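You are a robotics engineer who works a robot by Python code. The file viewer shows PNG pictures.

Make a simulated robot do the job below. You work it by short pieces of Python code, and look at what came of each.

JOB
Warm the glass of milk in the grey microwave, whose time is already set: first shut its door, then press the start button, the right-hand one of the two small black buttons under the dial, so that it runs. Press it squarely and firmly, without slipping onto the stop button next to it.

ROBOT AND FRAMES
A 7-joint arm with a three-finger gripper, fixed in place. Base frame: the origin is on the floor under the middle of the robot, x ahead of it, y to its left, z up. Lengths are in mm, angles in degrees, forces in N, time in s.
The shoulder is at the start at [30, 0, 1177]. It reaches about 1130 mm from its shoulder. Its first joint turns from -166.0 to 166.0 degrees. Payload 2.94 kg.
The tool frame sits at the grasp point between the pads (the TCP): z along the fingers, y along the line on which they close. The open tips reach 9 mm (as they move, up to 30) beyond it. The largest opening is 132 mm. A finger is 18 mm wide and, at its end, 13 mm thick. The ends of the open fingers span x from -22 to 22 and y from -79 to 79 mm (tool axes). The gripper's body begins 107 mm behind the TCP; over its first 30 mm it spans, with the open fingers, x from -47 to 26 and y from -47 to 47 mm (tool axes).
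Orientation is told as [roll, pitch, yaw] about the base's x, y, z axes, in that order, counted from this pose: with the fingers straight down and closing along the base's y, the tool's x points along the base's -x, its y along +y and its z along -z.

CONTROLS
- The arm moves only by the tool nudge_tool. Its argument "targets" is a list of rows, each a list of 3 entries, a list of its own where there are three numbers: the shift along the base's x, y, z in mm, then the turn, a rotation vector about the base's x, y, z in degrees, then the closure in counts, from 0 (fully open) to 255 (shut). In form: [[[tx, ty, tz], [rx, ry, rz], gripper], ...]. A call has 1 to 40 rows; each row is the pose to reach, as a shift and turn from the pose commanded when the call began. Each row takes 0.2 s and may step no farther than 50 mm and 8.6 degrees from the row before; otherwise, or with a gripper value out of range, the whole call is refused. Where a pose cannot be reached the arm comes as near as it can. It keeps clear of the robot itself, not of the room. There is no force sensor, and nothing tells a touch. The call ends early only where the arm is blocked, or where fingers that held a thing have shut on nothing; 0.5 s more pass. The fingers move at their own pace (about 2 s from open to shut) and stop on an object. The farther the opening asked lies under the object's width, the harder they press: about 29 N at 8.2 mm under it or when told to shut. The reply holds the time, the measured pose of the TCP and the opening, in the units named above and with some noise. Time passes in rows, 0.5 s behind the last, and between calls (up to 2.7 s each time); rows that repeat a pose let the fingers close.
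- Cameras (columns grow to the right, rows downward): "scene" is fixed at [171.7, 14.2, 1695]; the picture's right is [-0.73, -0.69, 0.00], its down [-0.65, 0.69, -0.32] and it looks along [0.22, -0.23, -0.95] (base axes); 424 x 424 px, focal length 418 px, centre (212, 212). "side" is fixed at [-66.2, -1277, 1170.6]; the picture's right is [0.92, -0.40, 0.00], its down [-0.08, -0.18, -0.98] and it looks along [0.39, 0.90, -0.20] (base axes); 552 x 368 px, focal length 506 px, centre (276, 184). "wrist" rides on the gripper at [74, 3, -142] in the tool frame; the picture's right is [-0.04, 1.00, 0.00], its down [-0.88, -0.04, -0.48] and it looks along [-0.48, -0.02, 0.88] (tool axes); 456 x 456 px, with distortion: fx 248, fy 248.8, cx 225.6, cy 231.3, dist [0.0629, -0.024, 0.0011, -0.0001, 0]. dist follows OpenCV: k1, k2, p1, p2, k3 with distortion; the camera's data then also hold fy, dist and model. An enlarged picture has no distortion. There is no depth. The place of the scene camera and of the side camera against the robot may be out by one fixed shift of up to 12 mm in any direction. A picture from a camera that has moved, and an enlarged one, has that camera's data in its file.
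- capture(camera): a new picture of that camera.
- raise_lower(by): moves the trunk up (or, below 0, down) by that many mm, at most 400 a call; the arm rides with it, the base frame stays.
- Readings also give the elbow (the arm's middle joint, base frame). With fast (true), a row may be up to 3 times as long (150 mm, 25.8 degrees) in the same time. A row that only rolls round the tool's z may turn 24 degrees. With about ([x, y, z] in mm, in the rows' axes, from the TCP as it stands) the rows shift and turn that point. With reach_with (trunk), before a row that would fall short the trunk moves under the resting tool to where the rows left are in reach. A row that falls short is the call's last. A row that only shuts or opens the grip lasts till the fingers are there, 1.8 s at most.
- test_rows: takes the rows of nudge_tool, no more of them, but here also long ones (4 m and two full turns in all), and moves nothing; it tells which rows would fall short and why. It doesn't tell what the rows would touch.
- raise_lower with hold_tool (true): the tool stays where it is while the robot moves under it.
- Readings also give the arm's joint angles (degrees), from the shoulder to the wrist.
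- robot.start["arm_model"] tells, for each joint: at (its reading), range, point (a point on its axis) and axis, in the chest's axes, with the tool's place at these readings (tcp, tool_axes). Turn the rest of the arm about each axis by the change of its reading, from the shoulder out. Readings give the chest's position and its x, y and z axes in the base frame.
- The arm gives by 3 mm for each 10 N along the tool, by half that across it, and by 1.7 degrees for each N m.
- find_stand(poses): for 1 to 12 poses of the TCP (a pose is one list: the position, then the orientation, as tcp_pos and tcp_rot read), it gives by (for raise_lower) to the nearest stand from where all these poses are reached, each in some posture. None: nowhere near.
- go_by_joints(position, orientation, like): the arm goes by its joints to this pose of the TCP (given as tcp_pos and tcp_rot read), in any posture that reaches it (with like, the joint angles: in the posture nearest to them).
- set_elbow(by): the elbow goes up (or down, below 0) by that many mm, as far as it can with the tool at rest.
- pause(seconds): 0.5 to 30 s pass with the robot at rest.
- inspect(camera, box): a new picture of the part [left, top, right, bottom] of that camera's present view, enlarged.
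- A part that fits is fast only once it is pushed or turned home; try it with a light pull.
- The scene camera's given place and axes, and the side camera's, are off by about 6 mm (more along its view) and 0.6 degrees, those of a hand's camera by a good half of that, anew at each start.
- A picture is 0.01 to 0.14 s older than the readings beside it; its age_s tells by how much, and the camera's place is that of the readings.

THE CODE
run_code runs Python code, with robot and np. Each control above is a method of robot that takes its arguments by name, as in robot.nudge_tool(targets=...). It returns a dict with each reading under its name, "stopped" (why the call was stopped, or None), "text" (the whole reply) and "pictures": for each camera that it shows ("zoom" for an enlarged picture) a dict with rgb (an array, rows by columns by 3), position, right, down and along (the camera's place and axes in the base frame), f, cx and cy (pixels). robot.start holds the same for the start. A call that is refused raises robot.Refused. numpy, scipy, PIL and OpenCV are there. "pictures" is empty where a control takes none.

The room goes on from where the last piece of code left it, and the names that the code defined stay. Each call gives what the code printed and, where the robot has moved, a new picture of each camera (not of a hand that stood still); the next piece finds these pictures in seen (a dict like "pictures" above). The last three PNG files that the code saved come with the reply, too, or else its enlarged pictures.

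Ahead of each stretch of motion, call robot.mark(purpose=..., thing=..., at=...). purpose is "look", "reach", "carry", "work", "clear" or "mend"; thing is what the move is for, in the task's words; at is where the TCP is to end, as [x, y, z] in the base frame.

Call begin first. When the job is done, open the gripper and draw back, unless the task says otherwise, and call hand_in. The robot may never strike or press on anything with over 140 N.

Request:
begin()

```text
The code runs in /workdir/runs/start0.
time_s: 0.0
tcp_pos: [435.6, -489.8, 1060.7]
tcp_rot: [0.1, 0.1, 0.0]
finger_gap: 131.8
joint angles: [50.5, 22.5, 18.4, 82.6, 0.1, 56.3, -50.5]
elbow: [199.1, -203.3, 1525.0]
trunk travel left (down, up): [-241.0, 299.0]
chest position: [3.7, -2.7, 1175.1]
chest axes: [[1.0, 0.0, -0.0036], [0.0, 1.0, 0.0028], [0.0036, -0.0028, 1.0]]
at 0 s; pictures: scene, wrist, side
```

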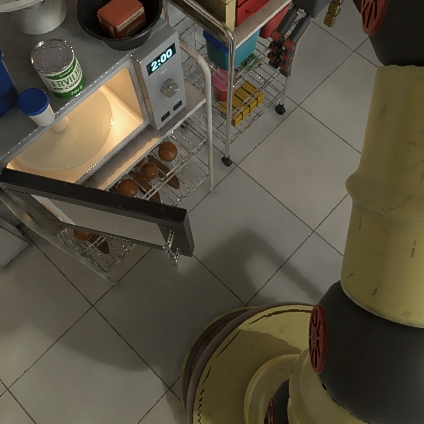

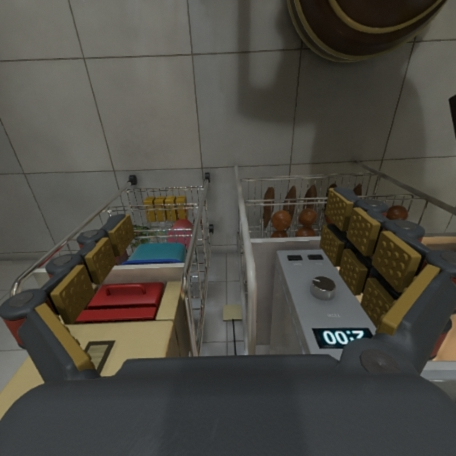

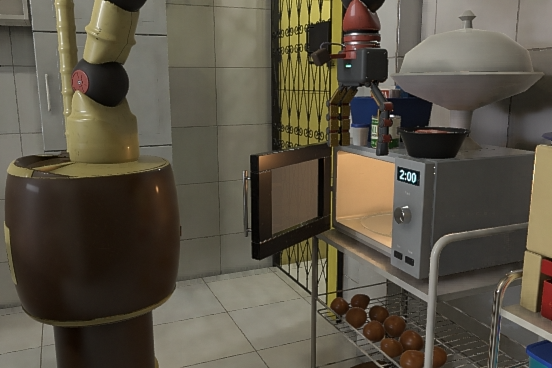

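```python
import json
from PIL import Image
s=robot.start
for k,v in s.items():
    if k!='pictures': print(k, v)
for c,p in s['pictures'].items():
    print(c,{k:v for k,v in p.items() if k!='rgb'})
r=robot.inspect(camera='side',box=[230,120,450,300])
print({k:v for k,v in r['pictures']['zoom'].items() if k!='rgb'}, r['pictures']['zoom']['rgb'].shape)
zs=r['pictures']['zoom']
r=robot.inspect(camera='scene',box=[0,20,220,280])
zc=r['pictures']['zoom']
r=robot.inspect(camera='wrist',box=[250,220,410,380])
zw=r['pictures']['zoom']
```

```text
stopped None
text time_s: 0.0
tcp_pos: [435.6, -489.8, 1060.7]
tcp_rot: [0.1, 0.1, 0.0]
finger_gap: 131.8
joint angles: [50.5, 22.5, 18.4, 82.6, 0.1, 56.3, -50.5]
elbow: [199.1, -203.3, 1525.0]
trunk travel left (down, up): [-241.0, 299.0]
chest position: [3.7, -2.7, 1175.1]
chest axes: [[1.0, 0.0, -0.0036], [0.0, 1.0, 0.0028], [0.0036, -0.0028, 1.0]]
time_s 0.0
tcp_pos [435.6, -489.8, 1060.7]
tcp_rot [0.1, 0.1, 0.0]
finger_gap 131.8
joint angles [50.5, 22.5, 18.4, 82.6, 0.1, 56.3, -50.5]
elbow [199.1, -203.3, 1525.0]
trunk travel left (down, up) [-241.0, 299.0]
chest position [3.7, -2.7, 1175.1]
chest axes [[1.0, 0.0, -0.0036], [0.0, 1.0, 0.0028], [0.0036, -0.0028, 1.0]]
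arm_model {'at': [50.49, 22.53, 18.42, 82.59, 0.05, 56.29, -50.52], 'range': [[-164.0, 164.0], [-84.0, 118.0], [-26.0, 95.0], [2.0, 147.0], [-164.0, 164.0], [-115.0, 115.0], [-172.0, 172.0]], 'point': [[26.5, 2.8, -176.8], [25.8, 3.3, 1.2], [79.6, -62.3, 208.1], [192.3, -199.2, 350.5], [277.1, -301.9, 312.8], [426.5, -482.9, 158.7], [426.9, -483.2, 88.7]], 'axis': [[0.0036, -0.0028, -1.0], [0.7715, 0.6362, 0.001], [0.7715, 0.6362, 0.001], [0.7715, 0.6362, 0.001], [0.5322, -0.6446, -0.5488], [0.7719, 0.6358, 0.0018], [0.0061, -0.0046, -1.0]], 'slides': [False, False, False, False, False, False, False], 'tcp': [428.1, -484.1, -109.3], 'tool_axes': [[-1.0, 0.0, -0.0061], [0.0001, 1.0, -0.0046], [0.0061, -0.0046, -1.0]]}
scene {'position': array([ 171.7,   14.2, 1695. ]), 'right': array([-0.7262, -0.6875,  0.    ]), 'down': array([-0.6517,  0.6883, -0.3187]), 'along': array([ 0.2191, -0.2314, -0.9479]), 'f': 418.4, 'cx': 212.0, 'cy': 212.0, 'age_s': 0.107}
wrist {'position': array([ 360.3, -487.8, 1204. ]), 'right': array([0.0422, 0.9991, 0.002 ]), 'down': array([ 0.8793, -0.0381,  0.4747]), 'along': array([ 0.4744, -0.0183, -0.8801]), 'f': 248.0, 'cx': 225.6, 'cy': 231.3, 'fy': 248.8, 'dist': array([ 0.0629, -0.024 ,  0.0011, -0.0001,  0.    ]), 'model': 'radial', 'age_s': 0.105}
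side {'position': array([  -66.2, -1277. ,  1170.6]), 'right': array([ 0.9183, -0.3959,  0.    ]), 'down': array([-0.0784, -0.1818, -0.9802]), 'along': array([ 0.3881,  0.9001, -0.1979]), 'f': 505.5, 'cx': 276.0, 'cy': 184.0, 'age_s': 0.121}
{'position': array([  -66.2, -1277. ,  1170.6]), 'right': array([ 0.9183, -0.3959,  0.    ]), 'down': array([-0.0784, -0.1818, -0.9802]), 'along': array([ 0.3881,  0.9001, -0.1979]), 'f': 1033.5, 'cx': 145.2, 'cy': 130.8, 'age_s': 0.121} (368, 552, 3)
at 0 s; pictures: 002_zoom.png, 003_zoom.png, 004_zoom.png
```

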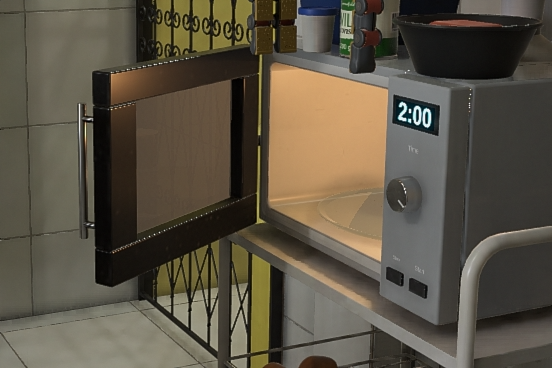

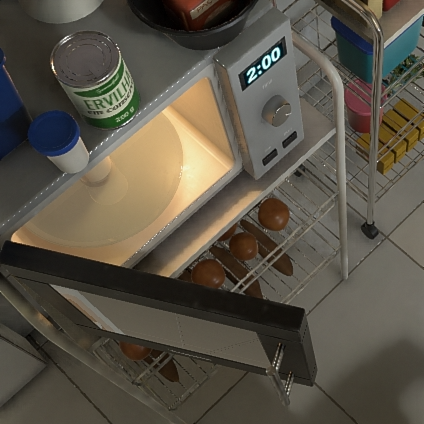

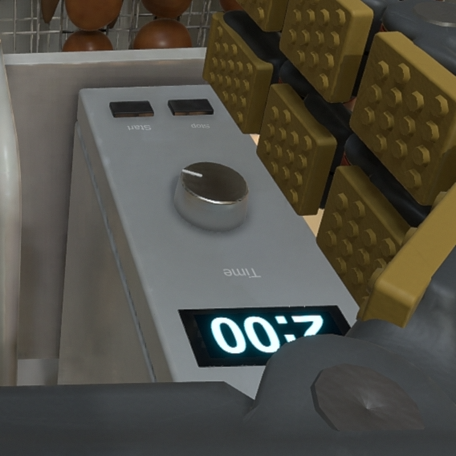

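```python
import cv2
def zoom(cam,box):
    r=robot.inspect(camera=cam,box=box); return r['pictures']['zoom']
def save(p,name,scale=2,grid=True):
    im=cv2.resize(np.ascontiguousarray(p['rgb']),None,fx=scale,fy=scale,interpolation=cv2.INTER_CUBIC)
    Image.fromarray(im).save(name)
def ray(p,u,v):
    if 'dist' in p and p.get('dist') is not None:
        K=np.array([[p['f'],0,p['cx']],[0,p.get('fy',p['f']),p['cy']],[0,0,1.]])
        x,y=cv2.undistortPoints(np.array([[[u,v]]],float),K,np.array(p['dist'],float))[0,0]
    else:
        x,y=(u-p['cx'])/p['f'],(v-p['cy'])/p.get('fy',p['f'])
    d=np.array(p['along'])+x*np.array(p['right'])+y*np.array(p['down'])
    return np.array(p['position'],float),d/np.linalg.norm(d)
def tri(*rays):
    A=np.zeros((3,3));b=np.zeros(3)
    for o,d in rays:
        M=np.eye(3)-np.outer(d,d);A+=M;b+=M@o
    X=np.linalg.solve(A,b)
    return X.round(1),[round(float(np.linalg.norm(np.cross(X-o,d))),1) for o,d in rays]
def proj(p,X):
    d=np.array(X,float)-p['position']
    x,y,z=d@p['right'],d@p['down'],d@p['along']
    x/=z;y/=z
    if p.get('dist') is not None:
        k1,k2,p1,p2,k3=p['dist'];r2=x*x+y*y;g=1+k1*r2+k2*r2*r2+k3*r2**3
        x,y=x*g+2*p1*x*y+p2*(r2+2*x*x),y*g+p1*(r2+2*y*y)+2*p2*x*y
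    return np.array([p['cx']+p['f']*x,p['cy']+p.get('fy',p['f'])*y])
a1=zoom('side',[365,195,455,280]);save(a1,'a1.png')
a2=zoom('scene',[130,55,210,135]);save(a2,'a2.png')
a3=zoom('wrist',[270,235,346,311]);save(a3,'a3.png')
for p in (a1,a2,a3):print({k:v for k,v in p.items() if k!='rgb'})
```

```text
{'position': array([  -66.2, -1277. ,  1170.6]), 'right': array([ 0.9183, -0.3959,  0.    ]), 'down': array([-0.0784, -0.1818, -0.9802]), 'along': array([ 0.3881,  0.9001, -0.1979]), 'f': 2188.7, 'cx': -304.1, 'cy': -47.6, 'age_s': 0.121}
{'position': array([ 171.7,   14.2, 1695. ]), 'right': array([-0.7262, -0.6875,  0.    ]), 'down': array([-0.6517,  0.6883, -0.3187]), 'along': array([ 0.2191, -0.2314, -0.9479]), 'f': 2217.7, 'cx': 434.6, 'cy': 832.1, 'age_s': 0.107}
{'position': array([ 360.3, -487.8, 1204. ]), 'right': array([0.0422, 0.9991, 0.002 ]), 'down': array([ 0.8793, -0.0381,  0.4747]), 'along': array([ 0.4744, -0.0183, -0.8801]), 'f': 1504.5, 'cx': -266.1, 'cy': -21.6, 'age_s': 0.105}
at 0 s; pictures: a1.png, a2.png, a3.png
```

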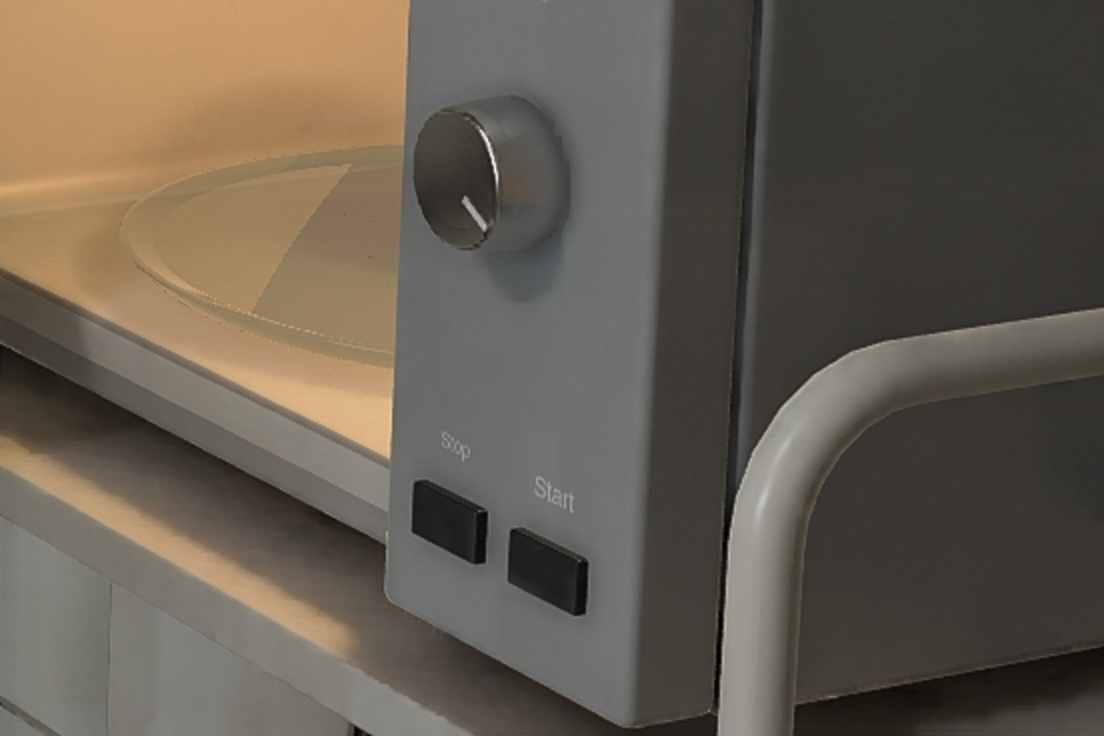

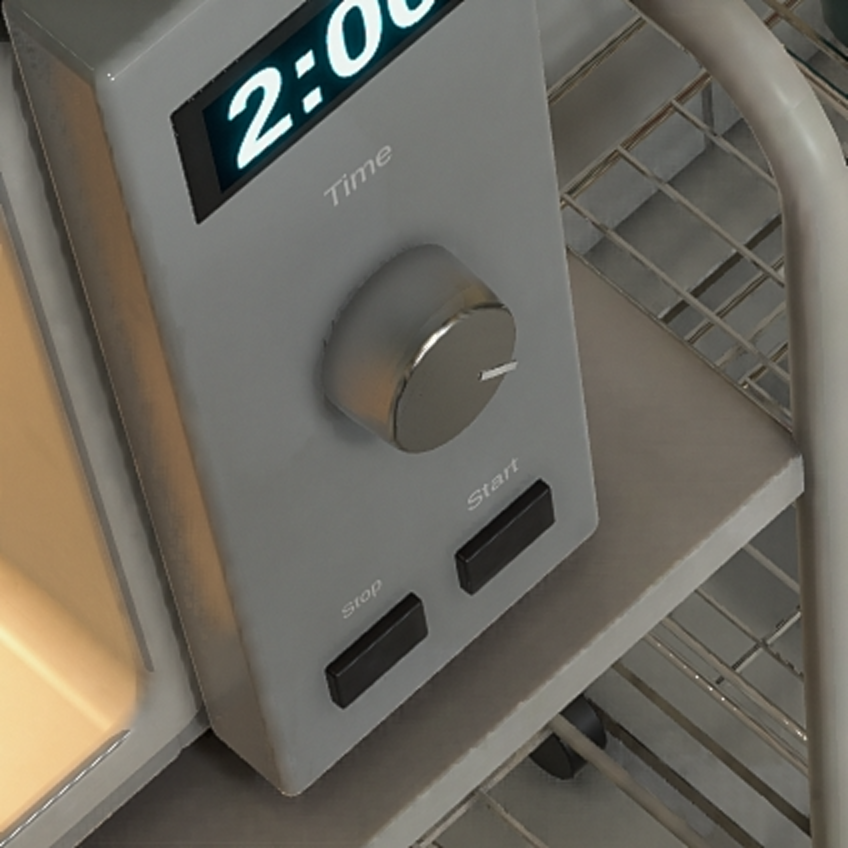

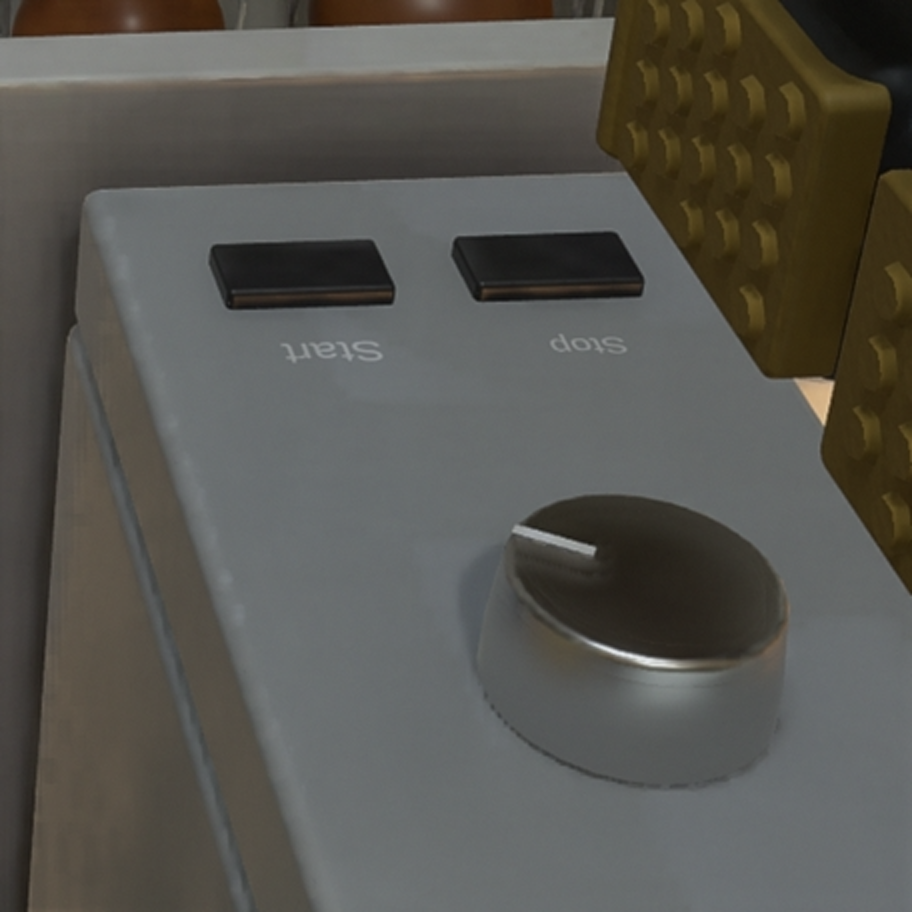

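```python
def R(p,u,v,s=2): return ray(p,u/s,v/s)
pts={'start':((543,573),(511,540),(305,268)),
'stop':((445,523),(385,655),(550,260)),
'dial':((456,179),(458,379),(648,578)),
'dialtick':((465,199),(481,377),(596,551)),
'corner_br':((630,727),(598,528),(92,192)),
}
for k,(s_,c_,w_) in pts.items():
    print(k,'sc',tri(R(a1,*s_),R(a2,*c_)),'sw',tri(R(a1,*s_),R(a3,*w_)),'cw',tri(R(a2,*c_),R(a3,*w_)),'all',tri(R(a1,*s_),R(a2,*c_),R(a3,*w_)))
print('bl',tri(R(a1,386,598),R(a2,292,797)))
b1=zoom('side',[230,135,350,270]);save(b1,'b1.png',3)
b2=zoom('scene',[130,185,220,275]);save(b2,'b2.png')
b3=zoom('scene',[0,130,110,240]);save(b3,'b3.png')
```

```text
start sc (array([ 657.4, -368.5,  757.2]), [6.5, 6.5]) sw (array([ 677.8, -348.7,  750.3]), [2.0, 2.0]) cw (array([ 645.4, -357.5,  782.1]), [6.8, 6.8]) all (array([ 660.3, -361.4,  760.7]), [7.7, 10.7, 10.9])
stop sc (array([ 657.3, -324.9,  757.1]), [6.8, 6.8]) sw (array([ 677.8, -304.5,  750.5]), [2.0, 2.0]) cw (array([ 646.6, -315.8,  779.8]), [7.3, 7.3]) all (array([ 659.9, -318.4,  761.1]), [7.8, 10.8, 10.7])
dial sc (array([ 639.9, -346.3,  863.4]), [6.0, 6.0]) sw (array([ 659.1, -326.8,  859.1]), [1.7, 1.7]) cw (array([ 629.4, -337.3,  882.7]), [5.9, 5.9]) all (array([ 641.7, -340.2,  867.8]), [7.5, 9.4, 9.6])
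dialtick sc (array([ 638.9, -351.9,  859.4]), [6.0, 6.0]) sw (array([ 657.1, -333.4,  855.3]), [1.9, 1.9]) cw (array([ 628.5, -343. ,  878.1]), [5.7, 5.7]) all (array([ 640.6, -345.9,  863.4]), [7.4, 9.3, 9.2])
corner_br sc (array([ 662. , -400.2,  723.8]), [7.5, 7.5]) sw (array([ 682.8, -381.1,  716.2]), [2.8, 2.8]) cw (array([ 648.5, -387.2,  751.3]), [7.2, 7.2]) all (array([ 665.4, -392.7,  726.6]), [8.5, 11.8, 11.3])
bl (array([ 662.6, -292.7,  723.4]), [6.8, 6.8])
at 0 s; pictures: b1.png, b2.png, b3.png
```

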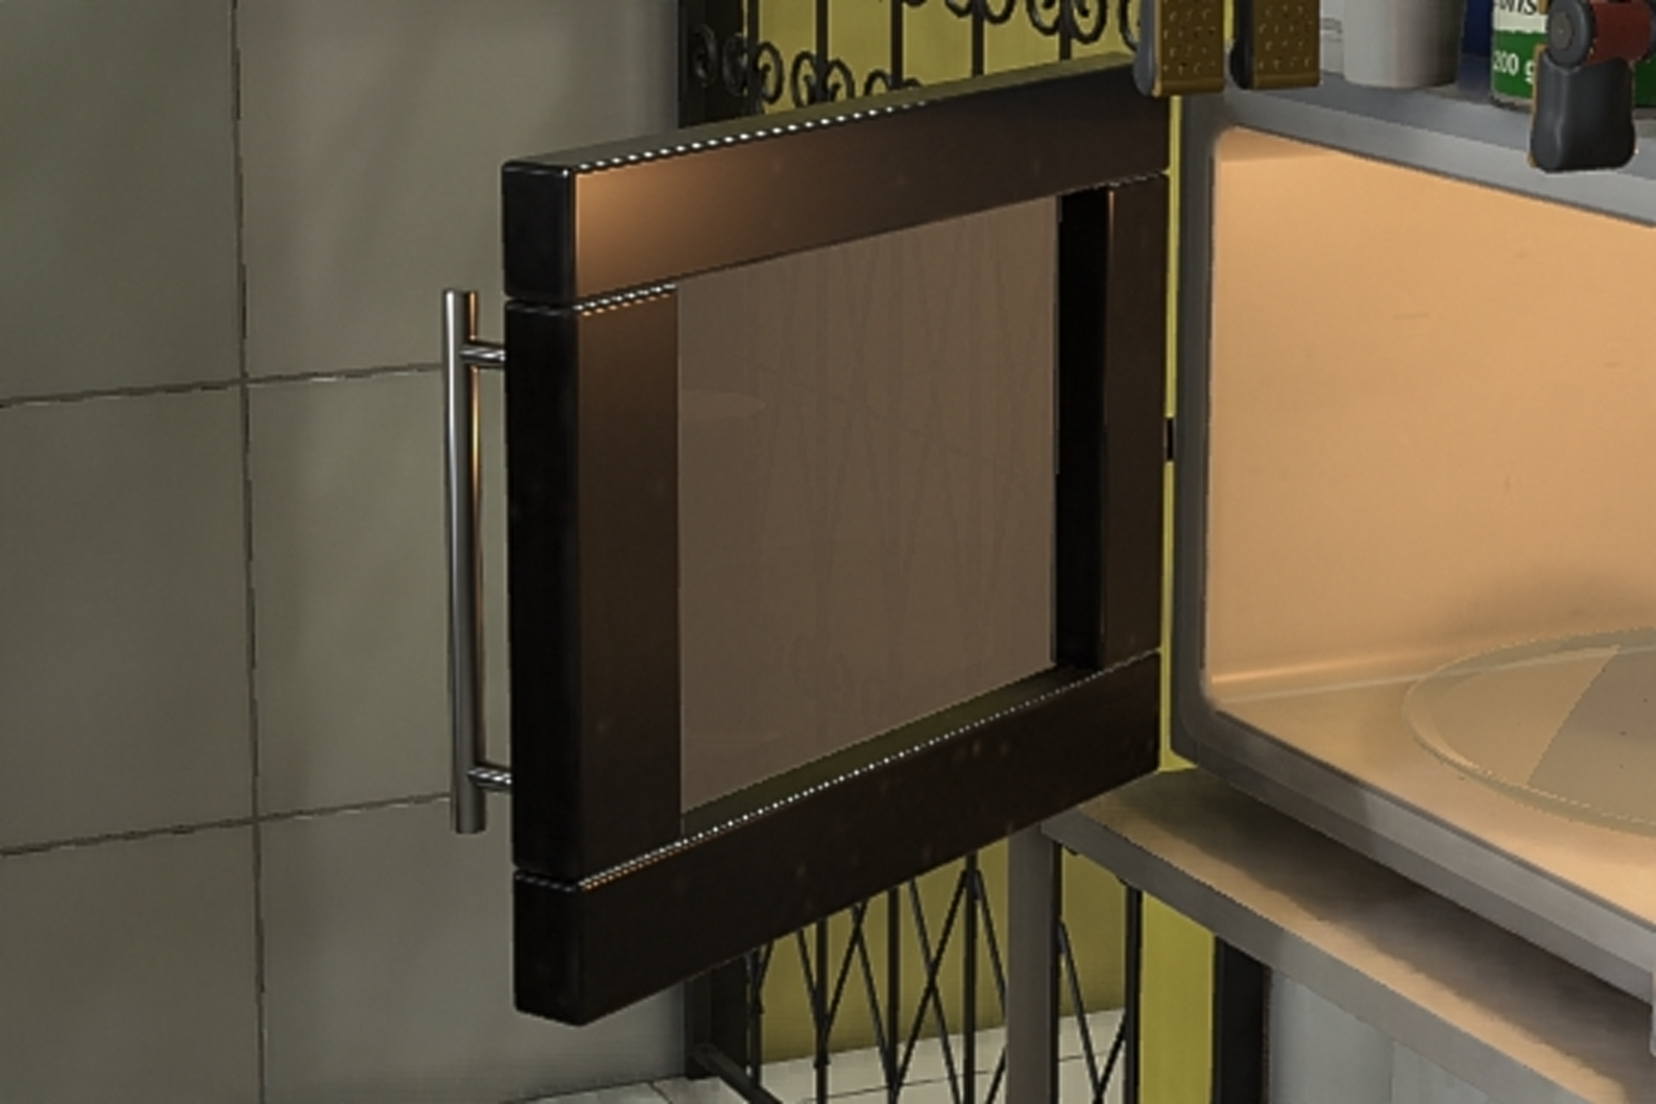

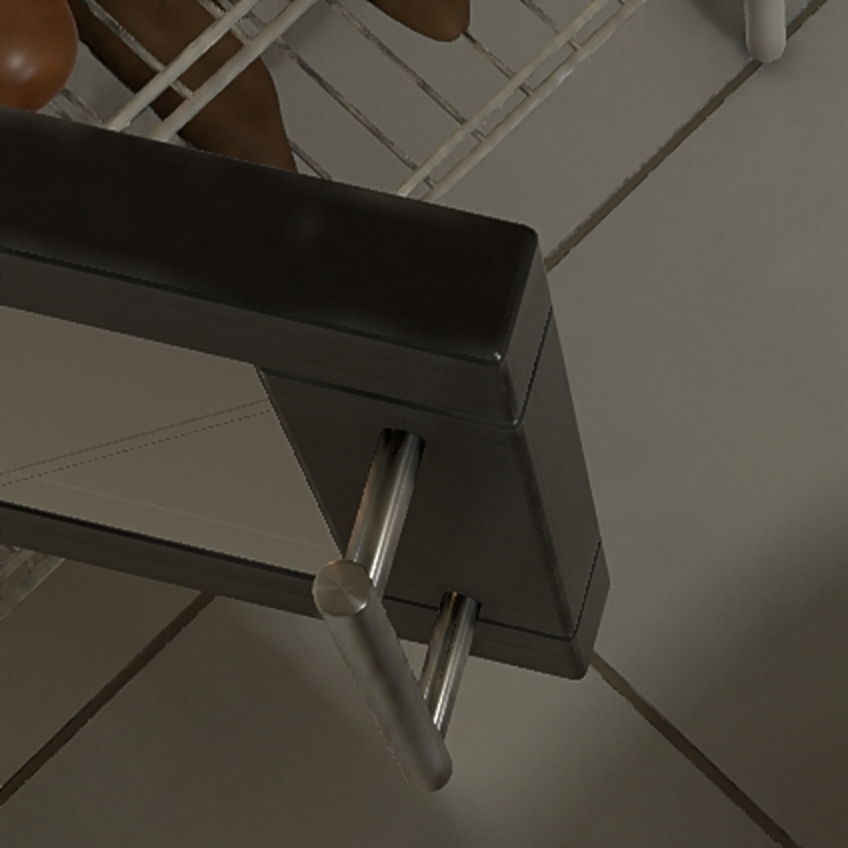

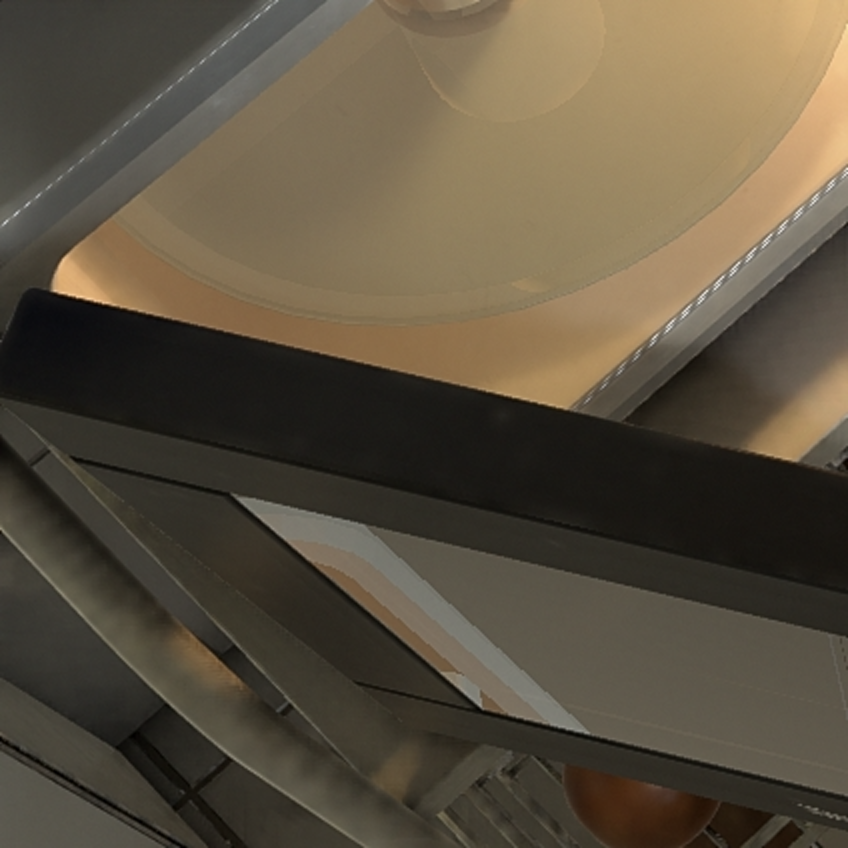

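```python
for k,s_,c_ in [('door top inner free',(575,172),(b2,538,226)),('door top outer free',(503,163),(b2,500,362)),('door bot outer free',(516,1012),(b2,584,682)),('handle top',(459,291),(b2,344,587)),('handle bot',(470,830),(b2,431,772)),('door top inner hinge',(1172,58),(b3,28,285))]:
    print(k,tri(R(b1,*s_,3),R(*c_)))
c1=zoom('side',[300,20,430,165]);save(c1,'c1.png',3)
c2=zoom('wrist',[0,0,456,456]);save(c2,'c2.png',2)
c3=zoom('side',[0,0,552,368]);save(c3,'c3.png',2)
```

```text
door top inner free (array([ 376. , -133.4,  991.2]), [5.6, 5.6])
door top outer free (array([ 362.1, -109.1,  991.6]), [5.6, 5.6])
door bot outer free (array([ 360.7, -110.8,  721.7]), [7.7, 7.7])
handle top (array([364. , -63.3, 945. ]), [5.4, 5.4])
handle bot (array([363. , -64.2, 767.9]), [7.4, 7.4])
door top inner hinge (array([679.2,  40.7, 991.5]), [5.6, 5.6])
at 0 s; pictures: c1.png, c2.png, c3.png
```

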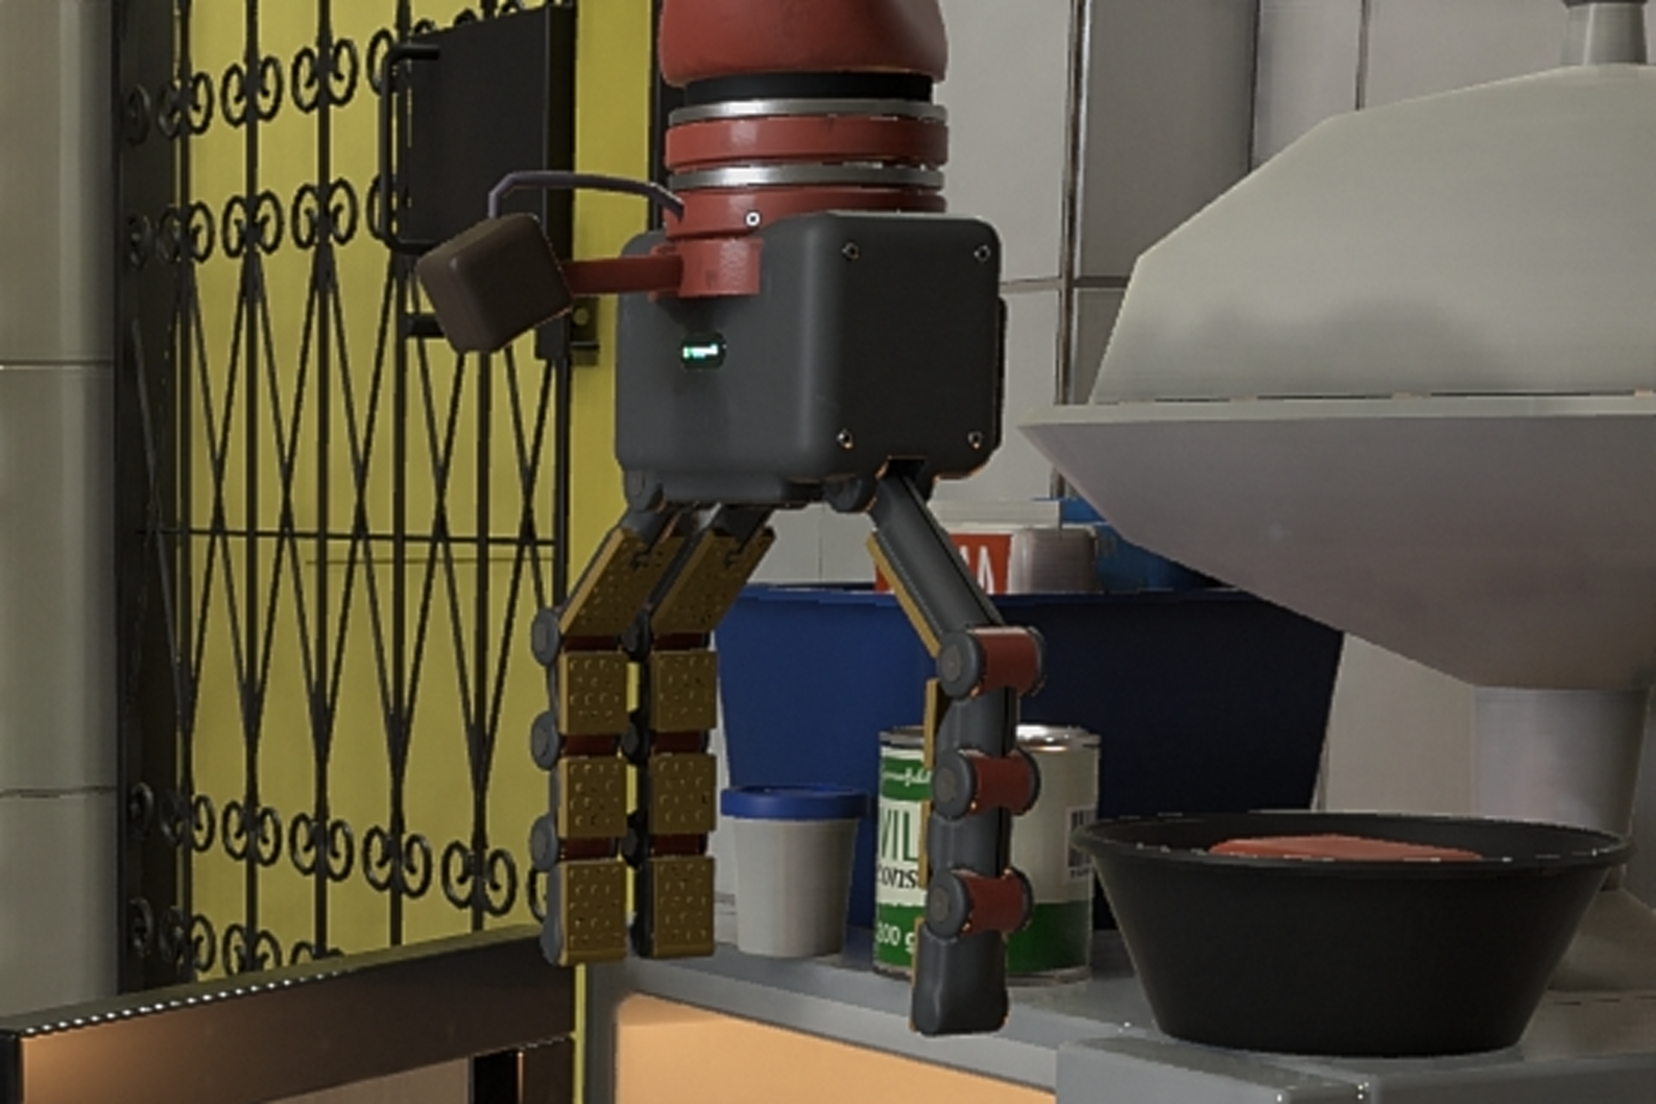

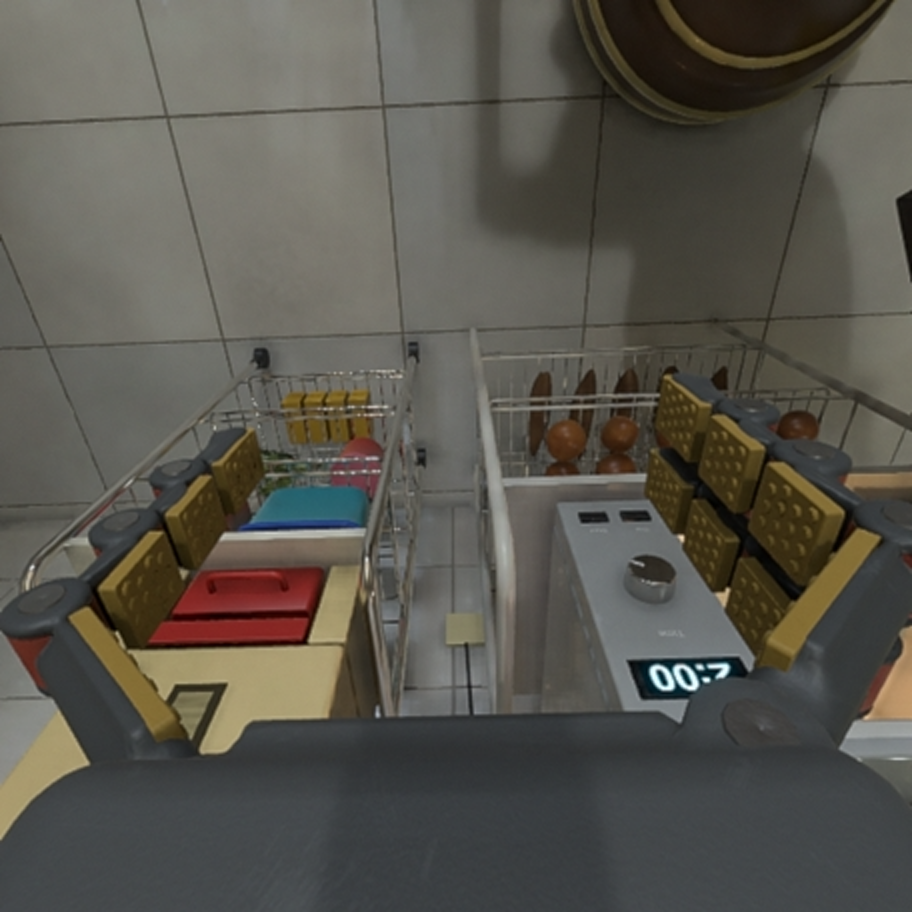

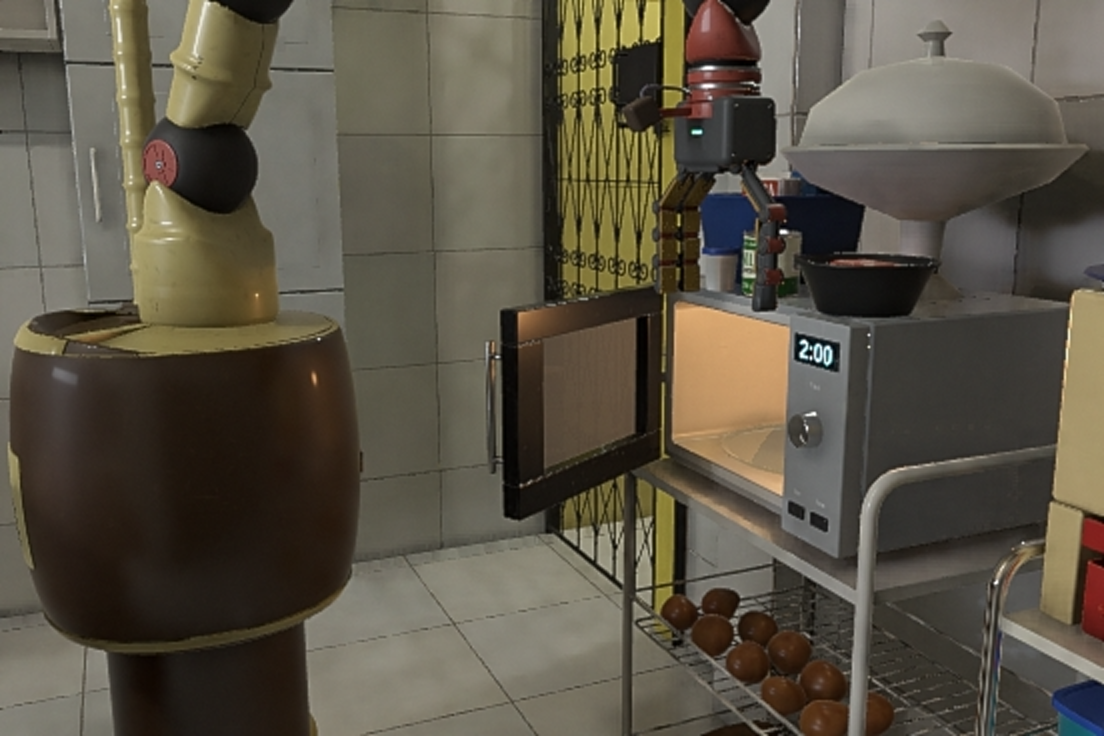

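```python
P0=robot.start['pictures']
def onz(r,z=0):
    o,d=r; return o+d*(z-o[2])/d[2]
def onx(r,x):
    o,d=r; return o+d*(x-o[0])/d[0]
print({k:v for k,v in c2.items() if k!='rgb'})
for uv in [(167,116),(384,106),(603,95),(826,85),(46,346),(222,339),(403,332),(585,325),(768,319)]:
    print('w',onz(R(c2,*uv)).round())
for uv in [(314,232),(165,295-0),(87,312),(55,268),(168,392),(235,163),(304,110),(357,52)]:
    print('c',onz(ray(P0['scene'],*uv)).round())
for uv in [(407,556),(456,627),(525,728)]:
    print('s',onz(R(c3,*uv)).round())
def tiles(cam,W,H,n):
    out=[]
    for j in range(n):
        for i in range(n):
            out.append(zoom(cam,[round(i*W/n),round(j*H/n),round((i+1)*W/n),round((j+1)*H/n)]))
    return out
TS=tiles('side',552,368,4);TC=tiles('scene',424,424,4);TW=tiles('wrist',456,456,3)
def mosaic(T,n):
    im=np.vstack([np.hstack([T[j*n+i]['rgb'] for i in range(n)]) for j in range(n)])
    p=dict(T[0]);p['rgb']=im;return p
MS=mosaic(TS,4);MC=mosaic(TC,4)
print([(t['f'],t['cx'],t['cy']) for t in TW]); print(MS['f'],MS['cx'],MS['cy'],MC['f'],MC['cx'],MC['cy'])
save(MS,'ms.png',1);save(MC,'mc.png',1)
```

```text
{'position': array([ 360.3, -487.8, 1204. ]), 'right': array([0.0422, 0.9991, 0.002 ]), 'down': array([ 0.8793, -0.0381,  0.4747]), 'along': array([ 0.4744, -0.0183, -0.8801]), 'f': 256.7, 'cx': 225.6, 'cy': 231.5, 'age_s': 0.105}
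w [  217. -1034.     0.]
w [ 219. -610.    0.]
w [ 219. -187.    0.]
w [221. 237.   0.]
w [  653. -1459.     0.]
w [  654. -1038.     0.]
w [ 656. -611.    0.]
w [ 658. -186.    0.]
w [662. 237.   0.]
c [ 191. -630.    0.]
c [459. -15.   0.]
c [636. 243.   0.]
c [864. 217.   0.]
c [195. 228.   0.]
c [ 647. -637.    0.]
c [  597. -1058.    -0.]
c [  616. -1490.     0.]
s [ 678. 1565.    0.]
s [ 666. 1046.    0.]
s [652. 534.   0.]
[(771.2, 676.9, 693.6), (752.2, 220.8, 678.7), (771.2, -235.6, 693.5), (754.2, 670.1, 238.1), (748.3, 220.8, 237.9), (754.6, -225.0, 237.9), (771.2, 676.4, -215.6), (752.2, 220.8, -208.3), (771.7, -235.2, -215.7)]
2022.1 1104.0 736.0 1673.7 848.0 848.0
at 0 s; pictures: mc.png
```

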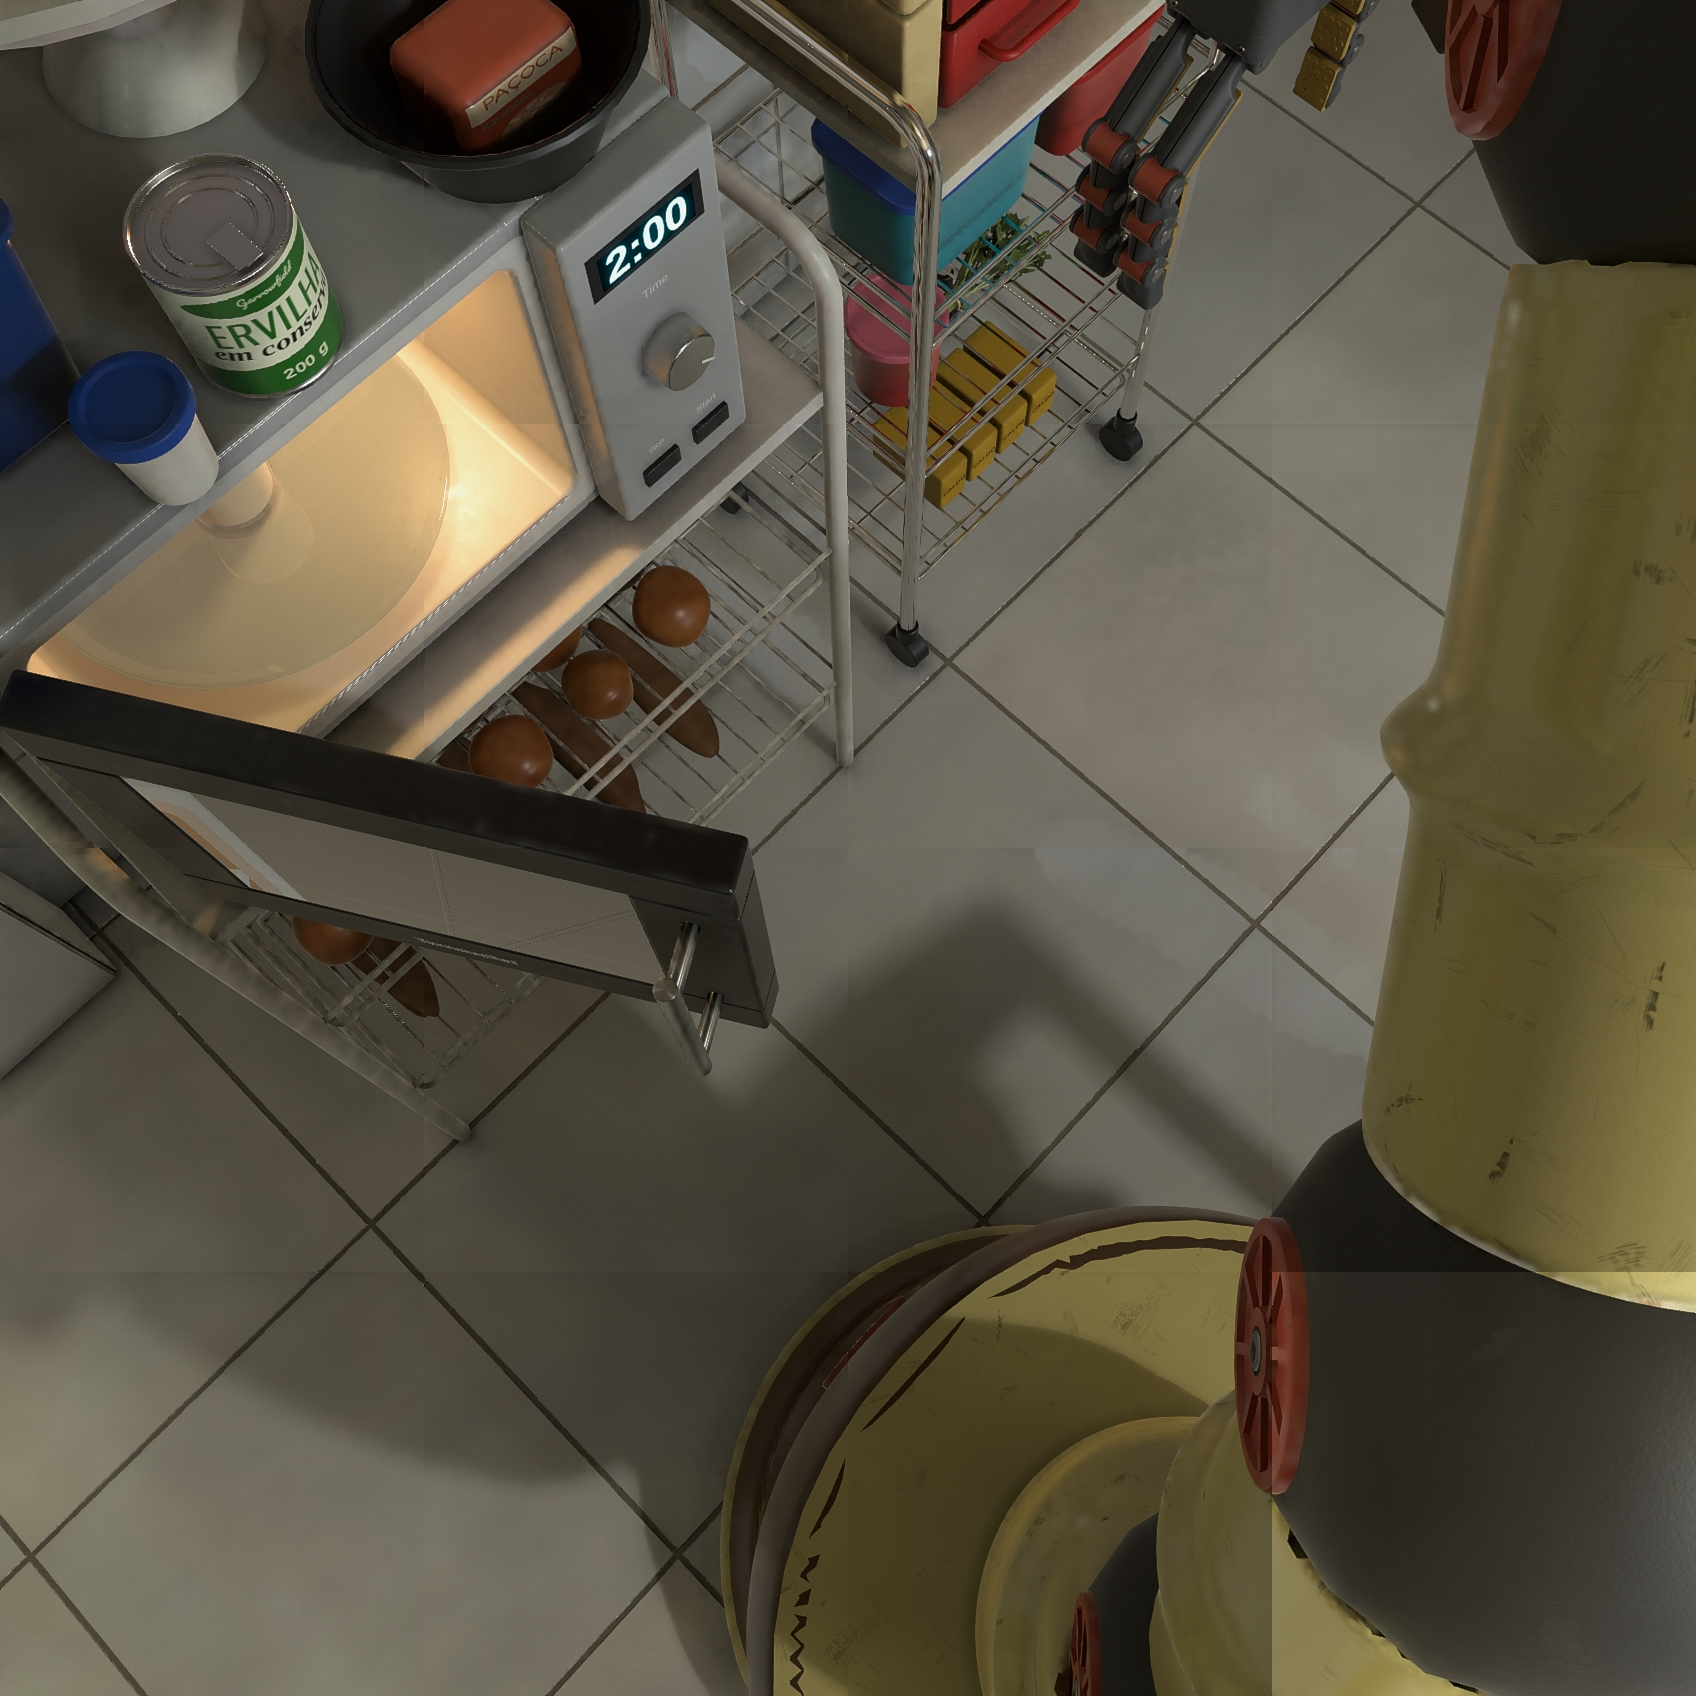

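```python
d1=zoom('scene',[260,0,350,90]);save(d1,'d1.png',2)
d2=zoom('side',[315,90,405,160]);save(d2,'d2.png',2)
d3=zoom('wrist',[300,160,456,316]);save(d3,'d3.png',2)
```

```text
at 0 s; pictures: d1.png, d2.png, d3.png
```

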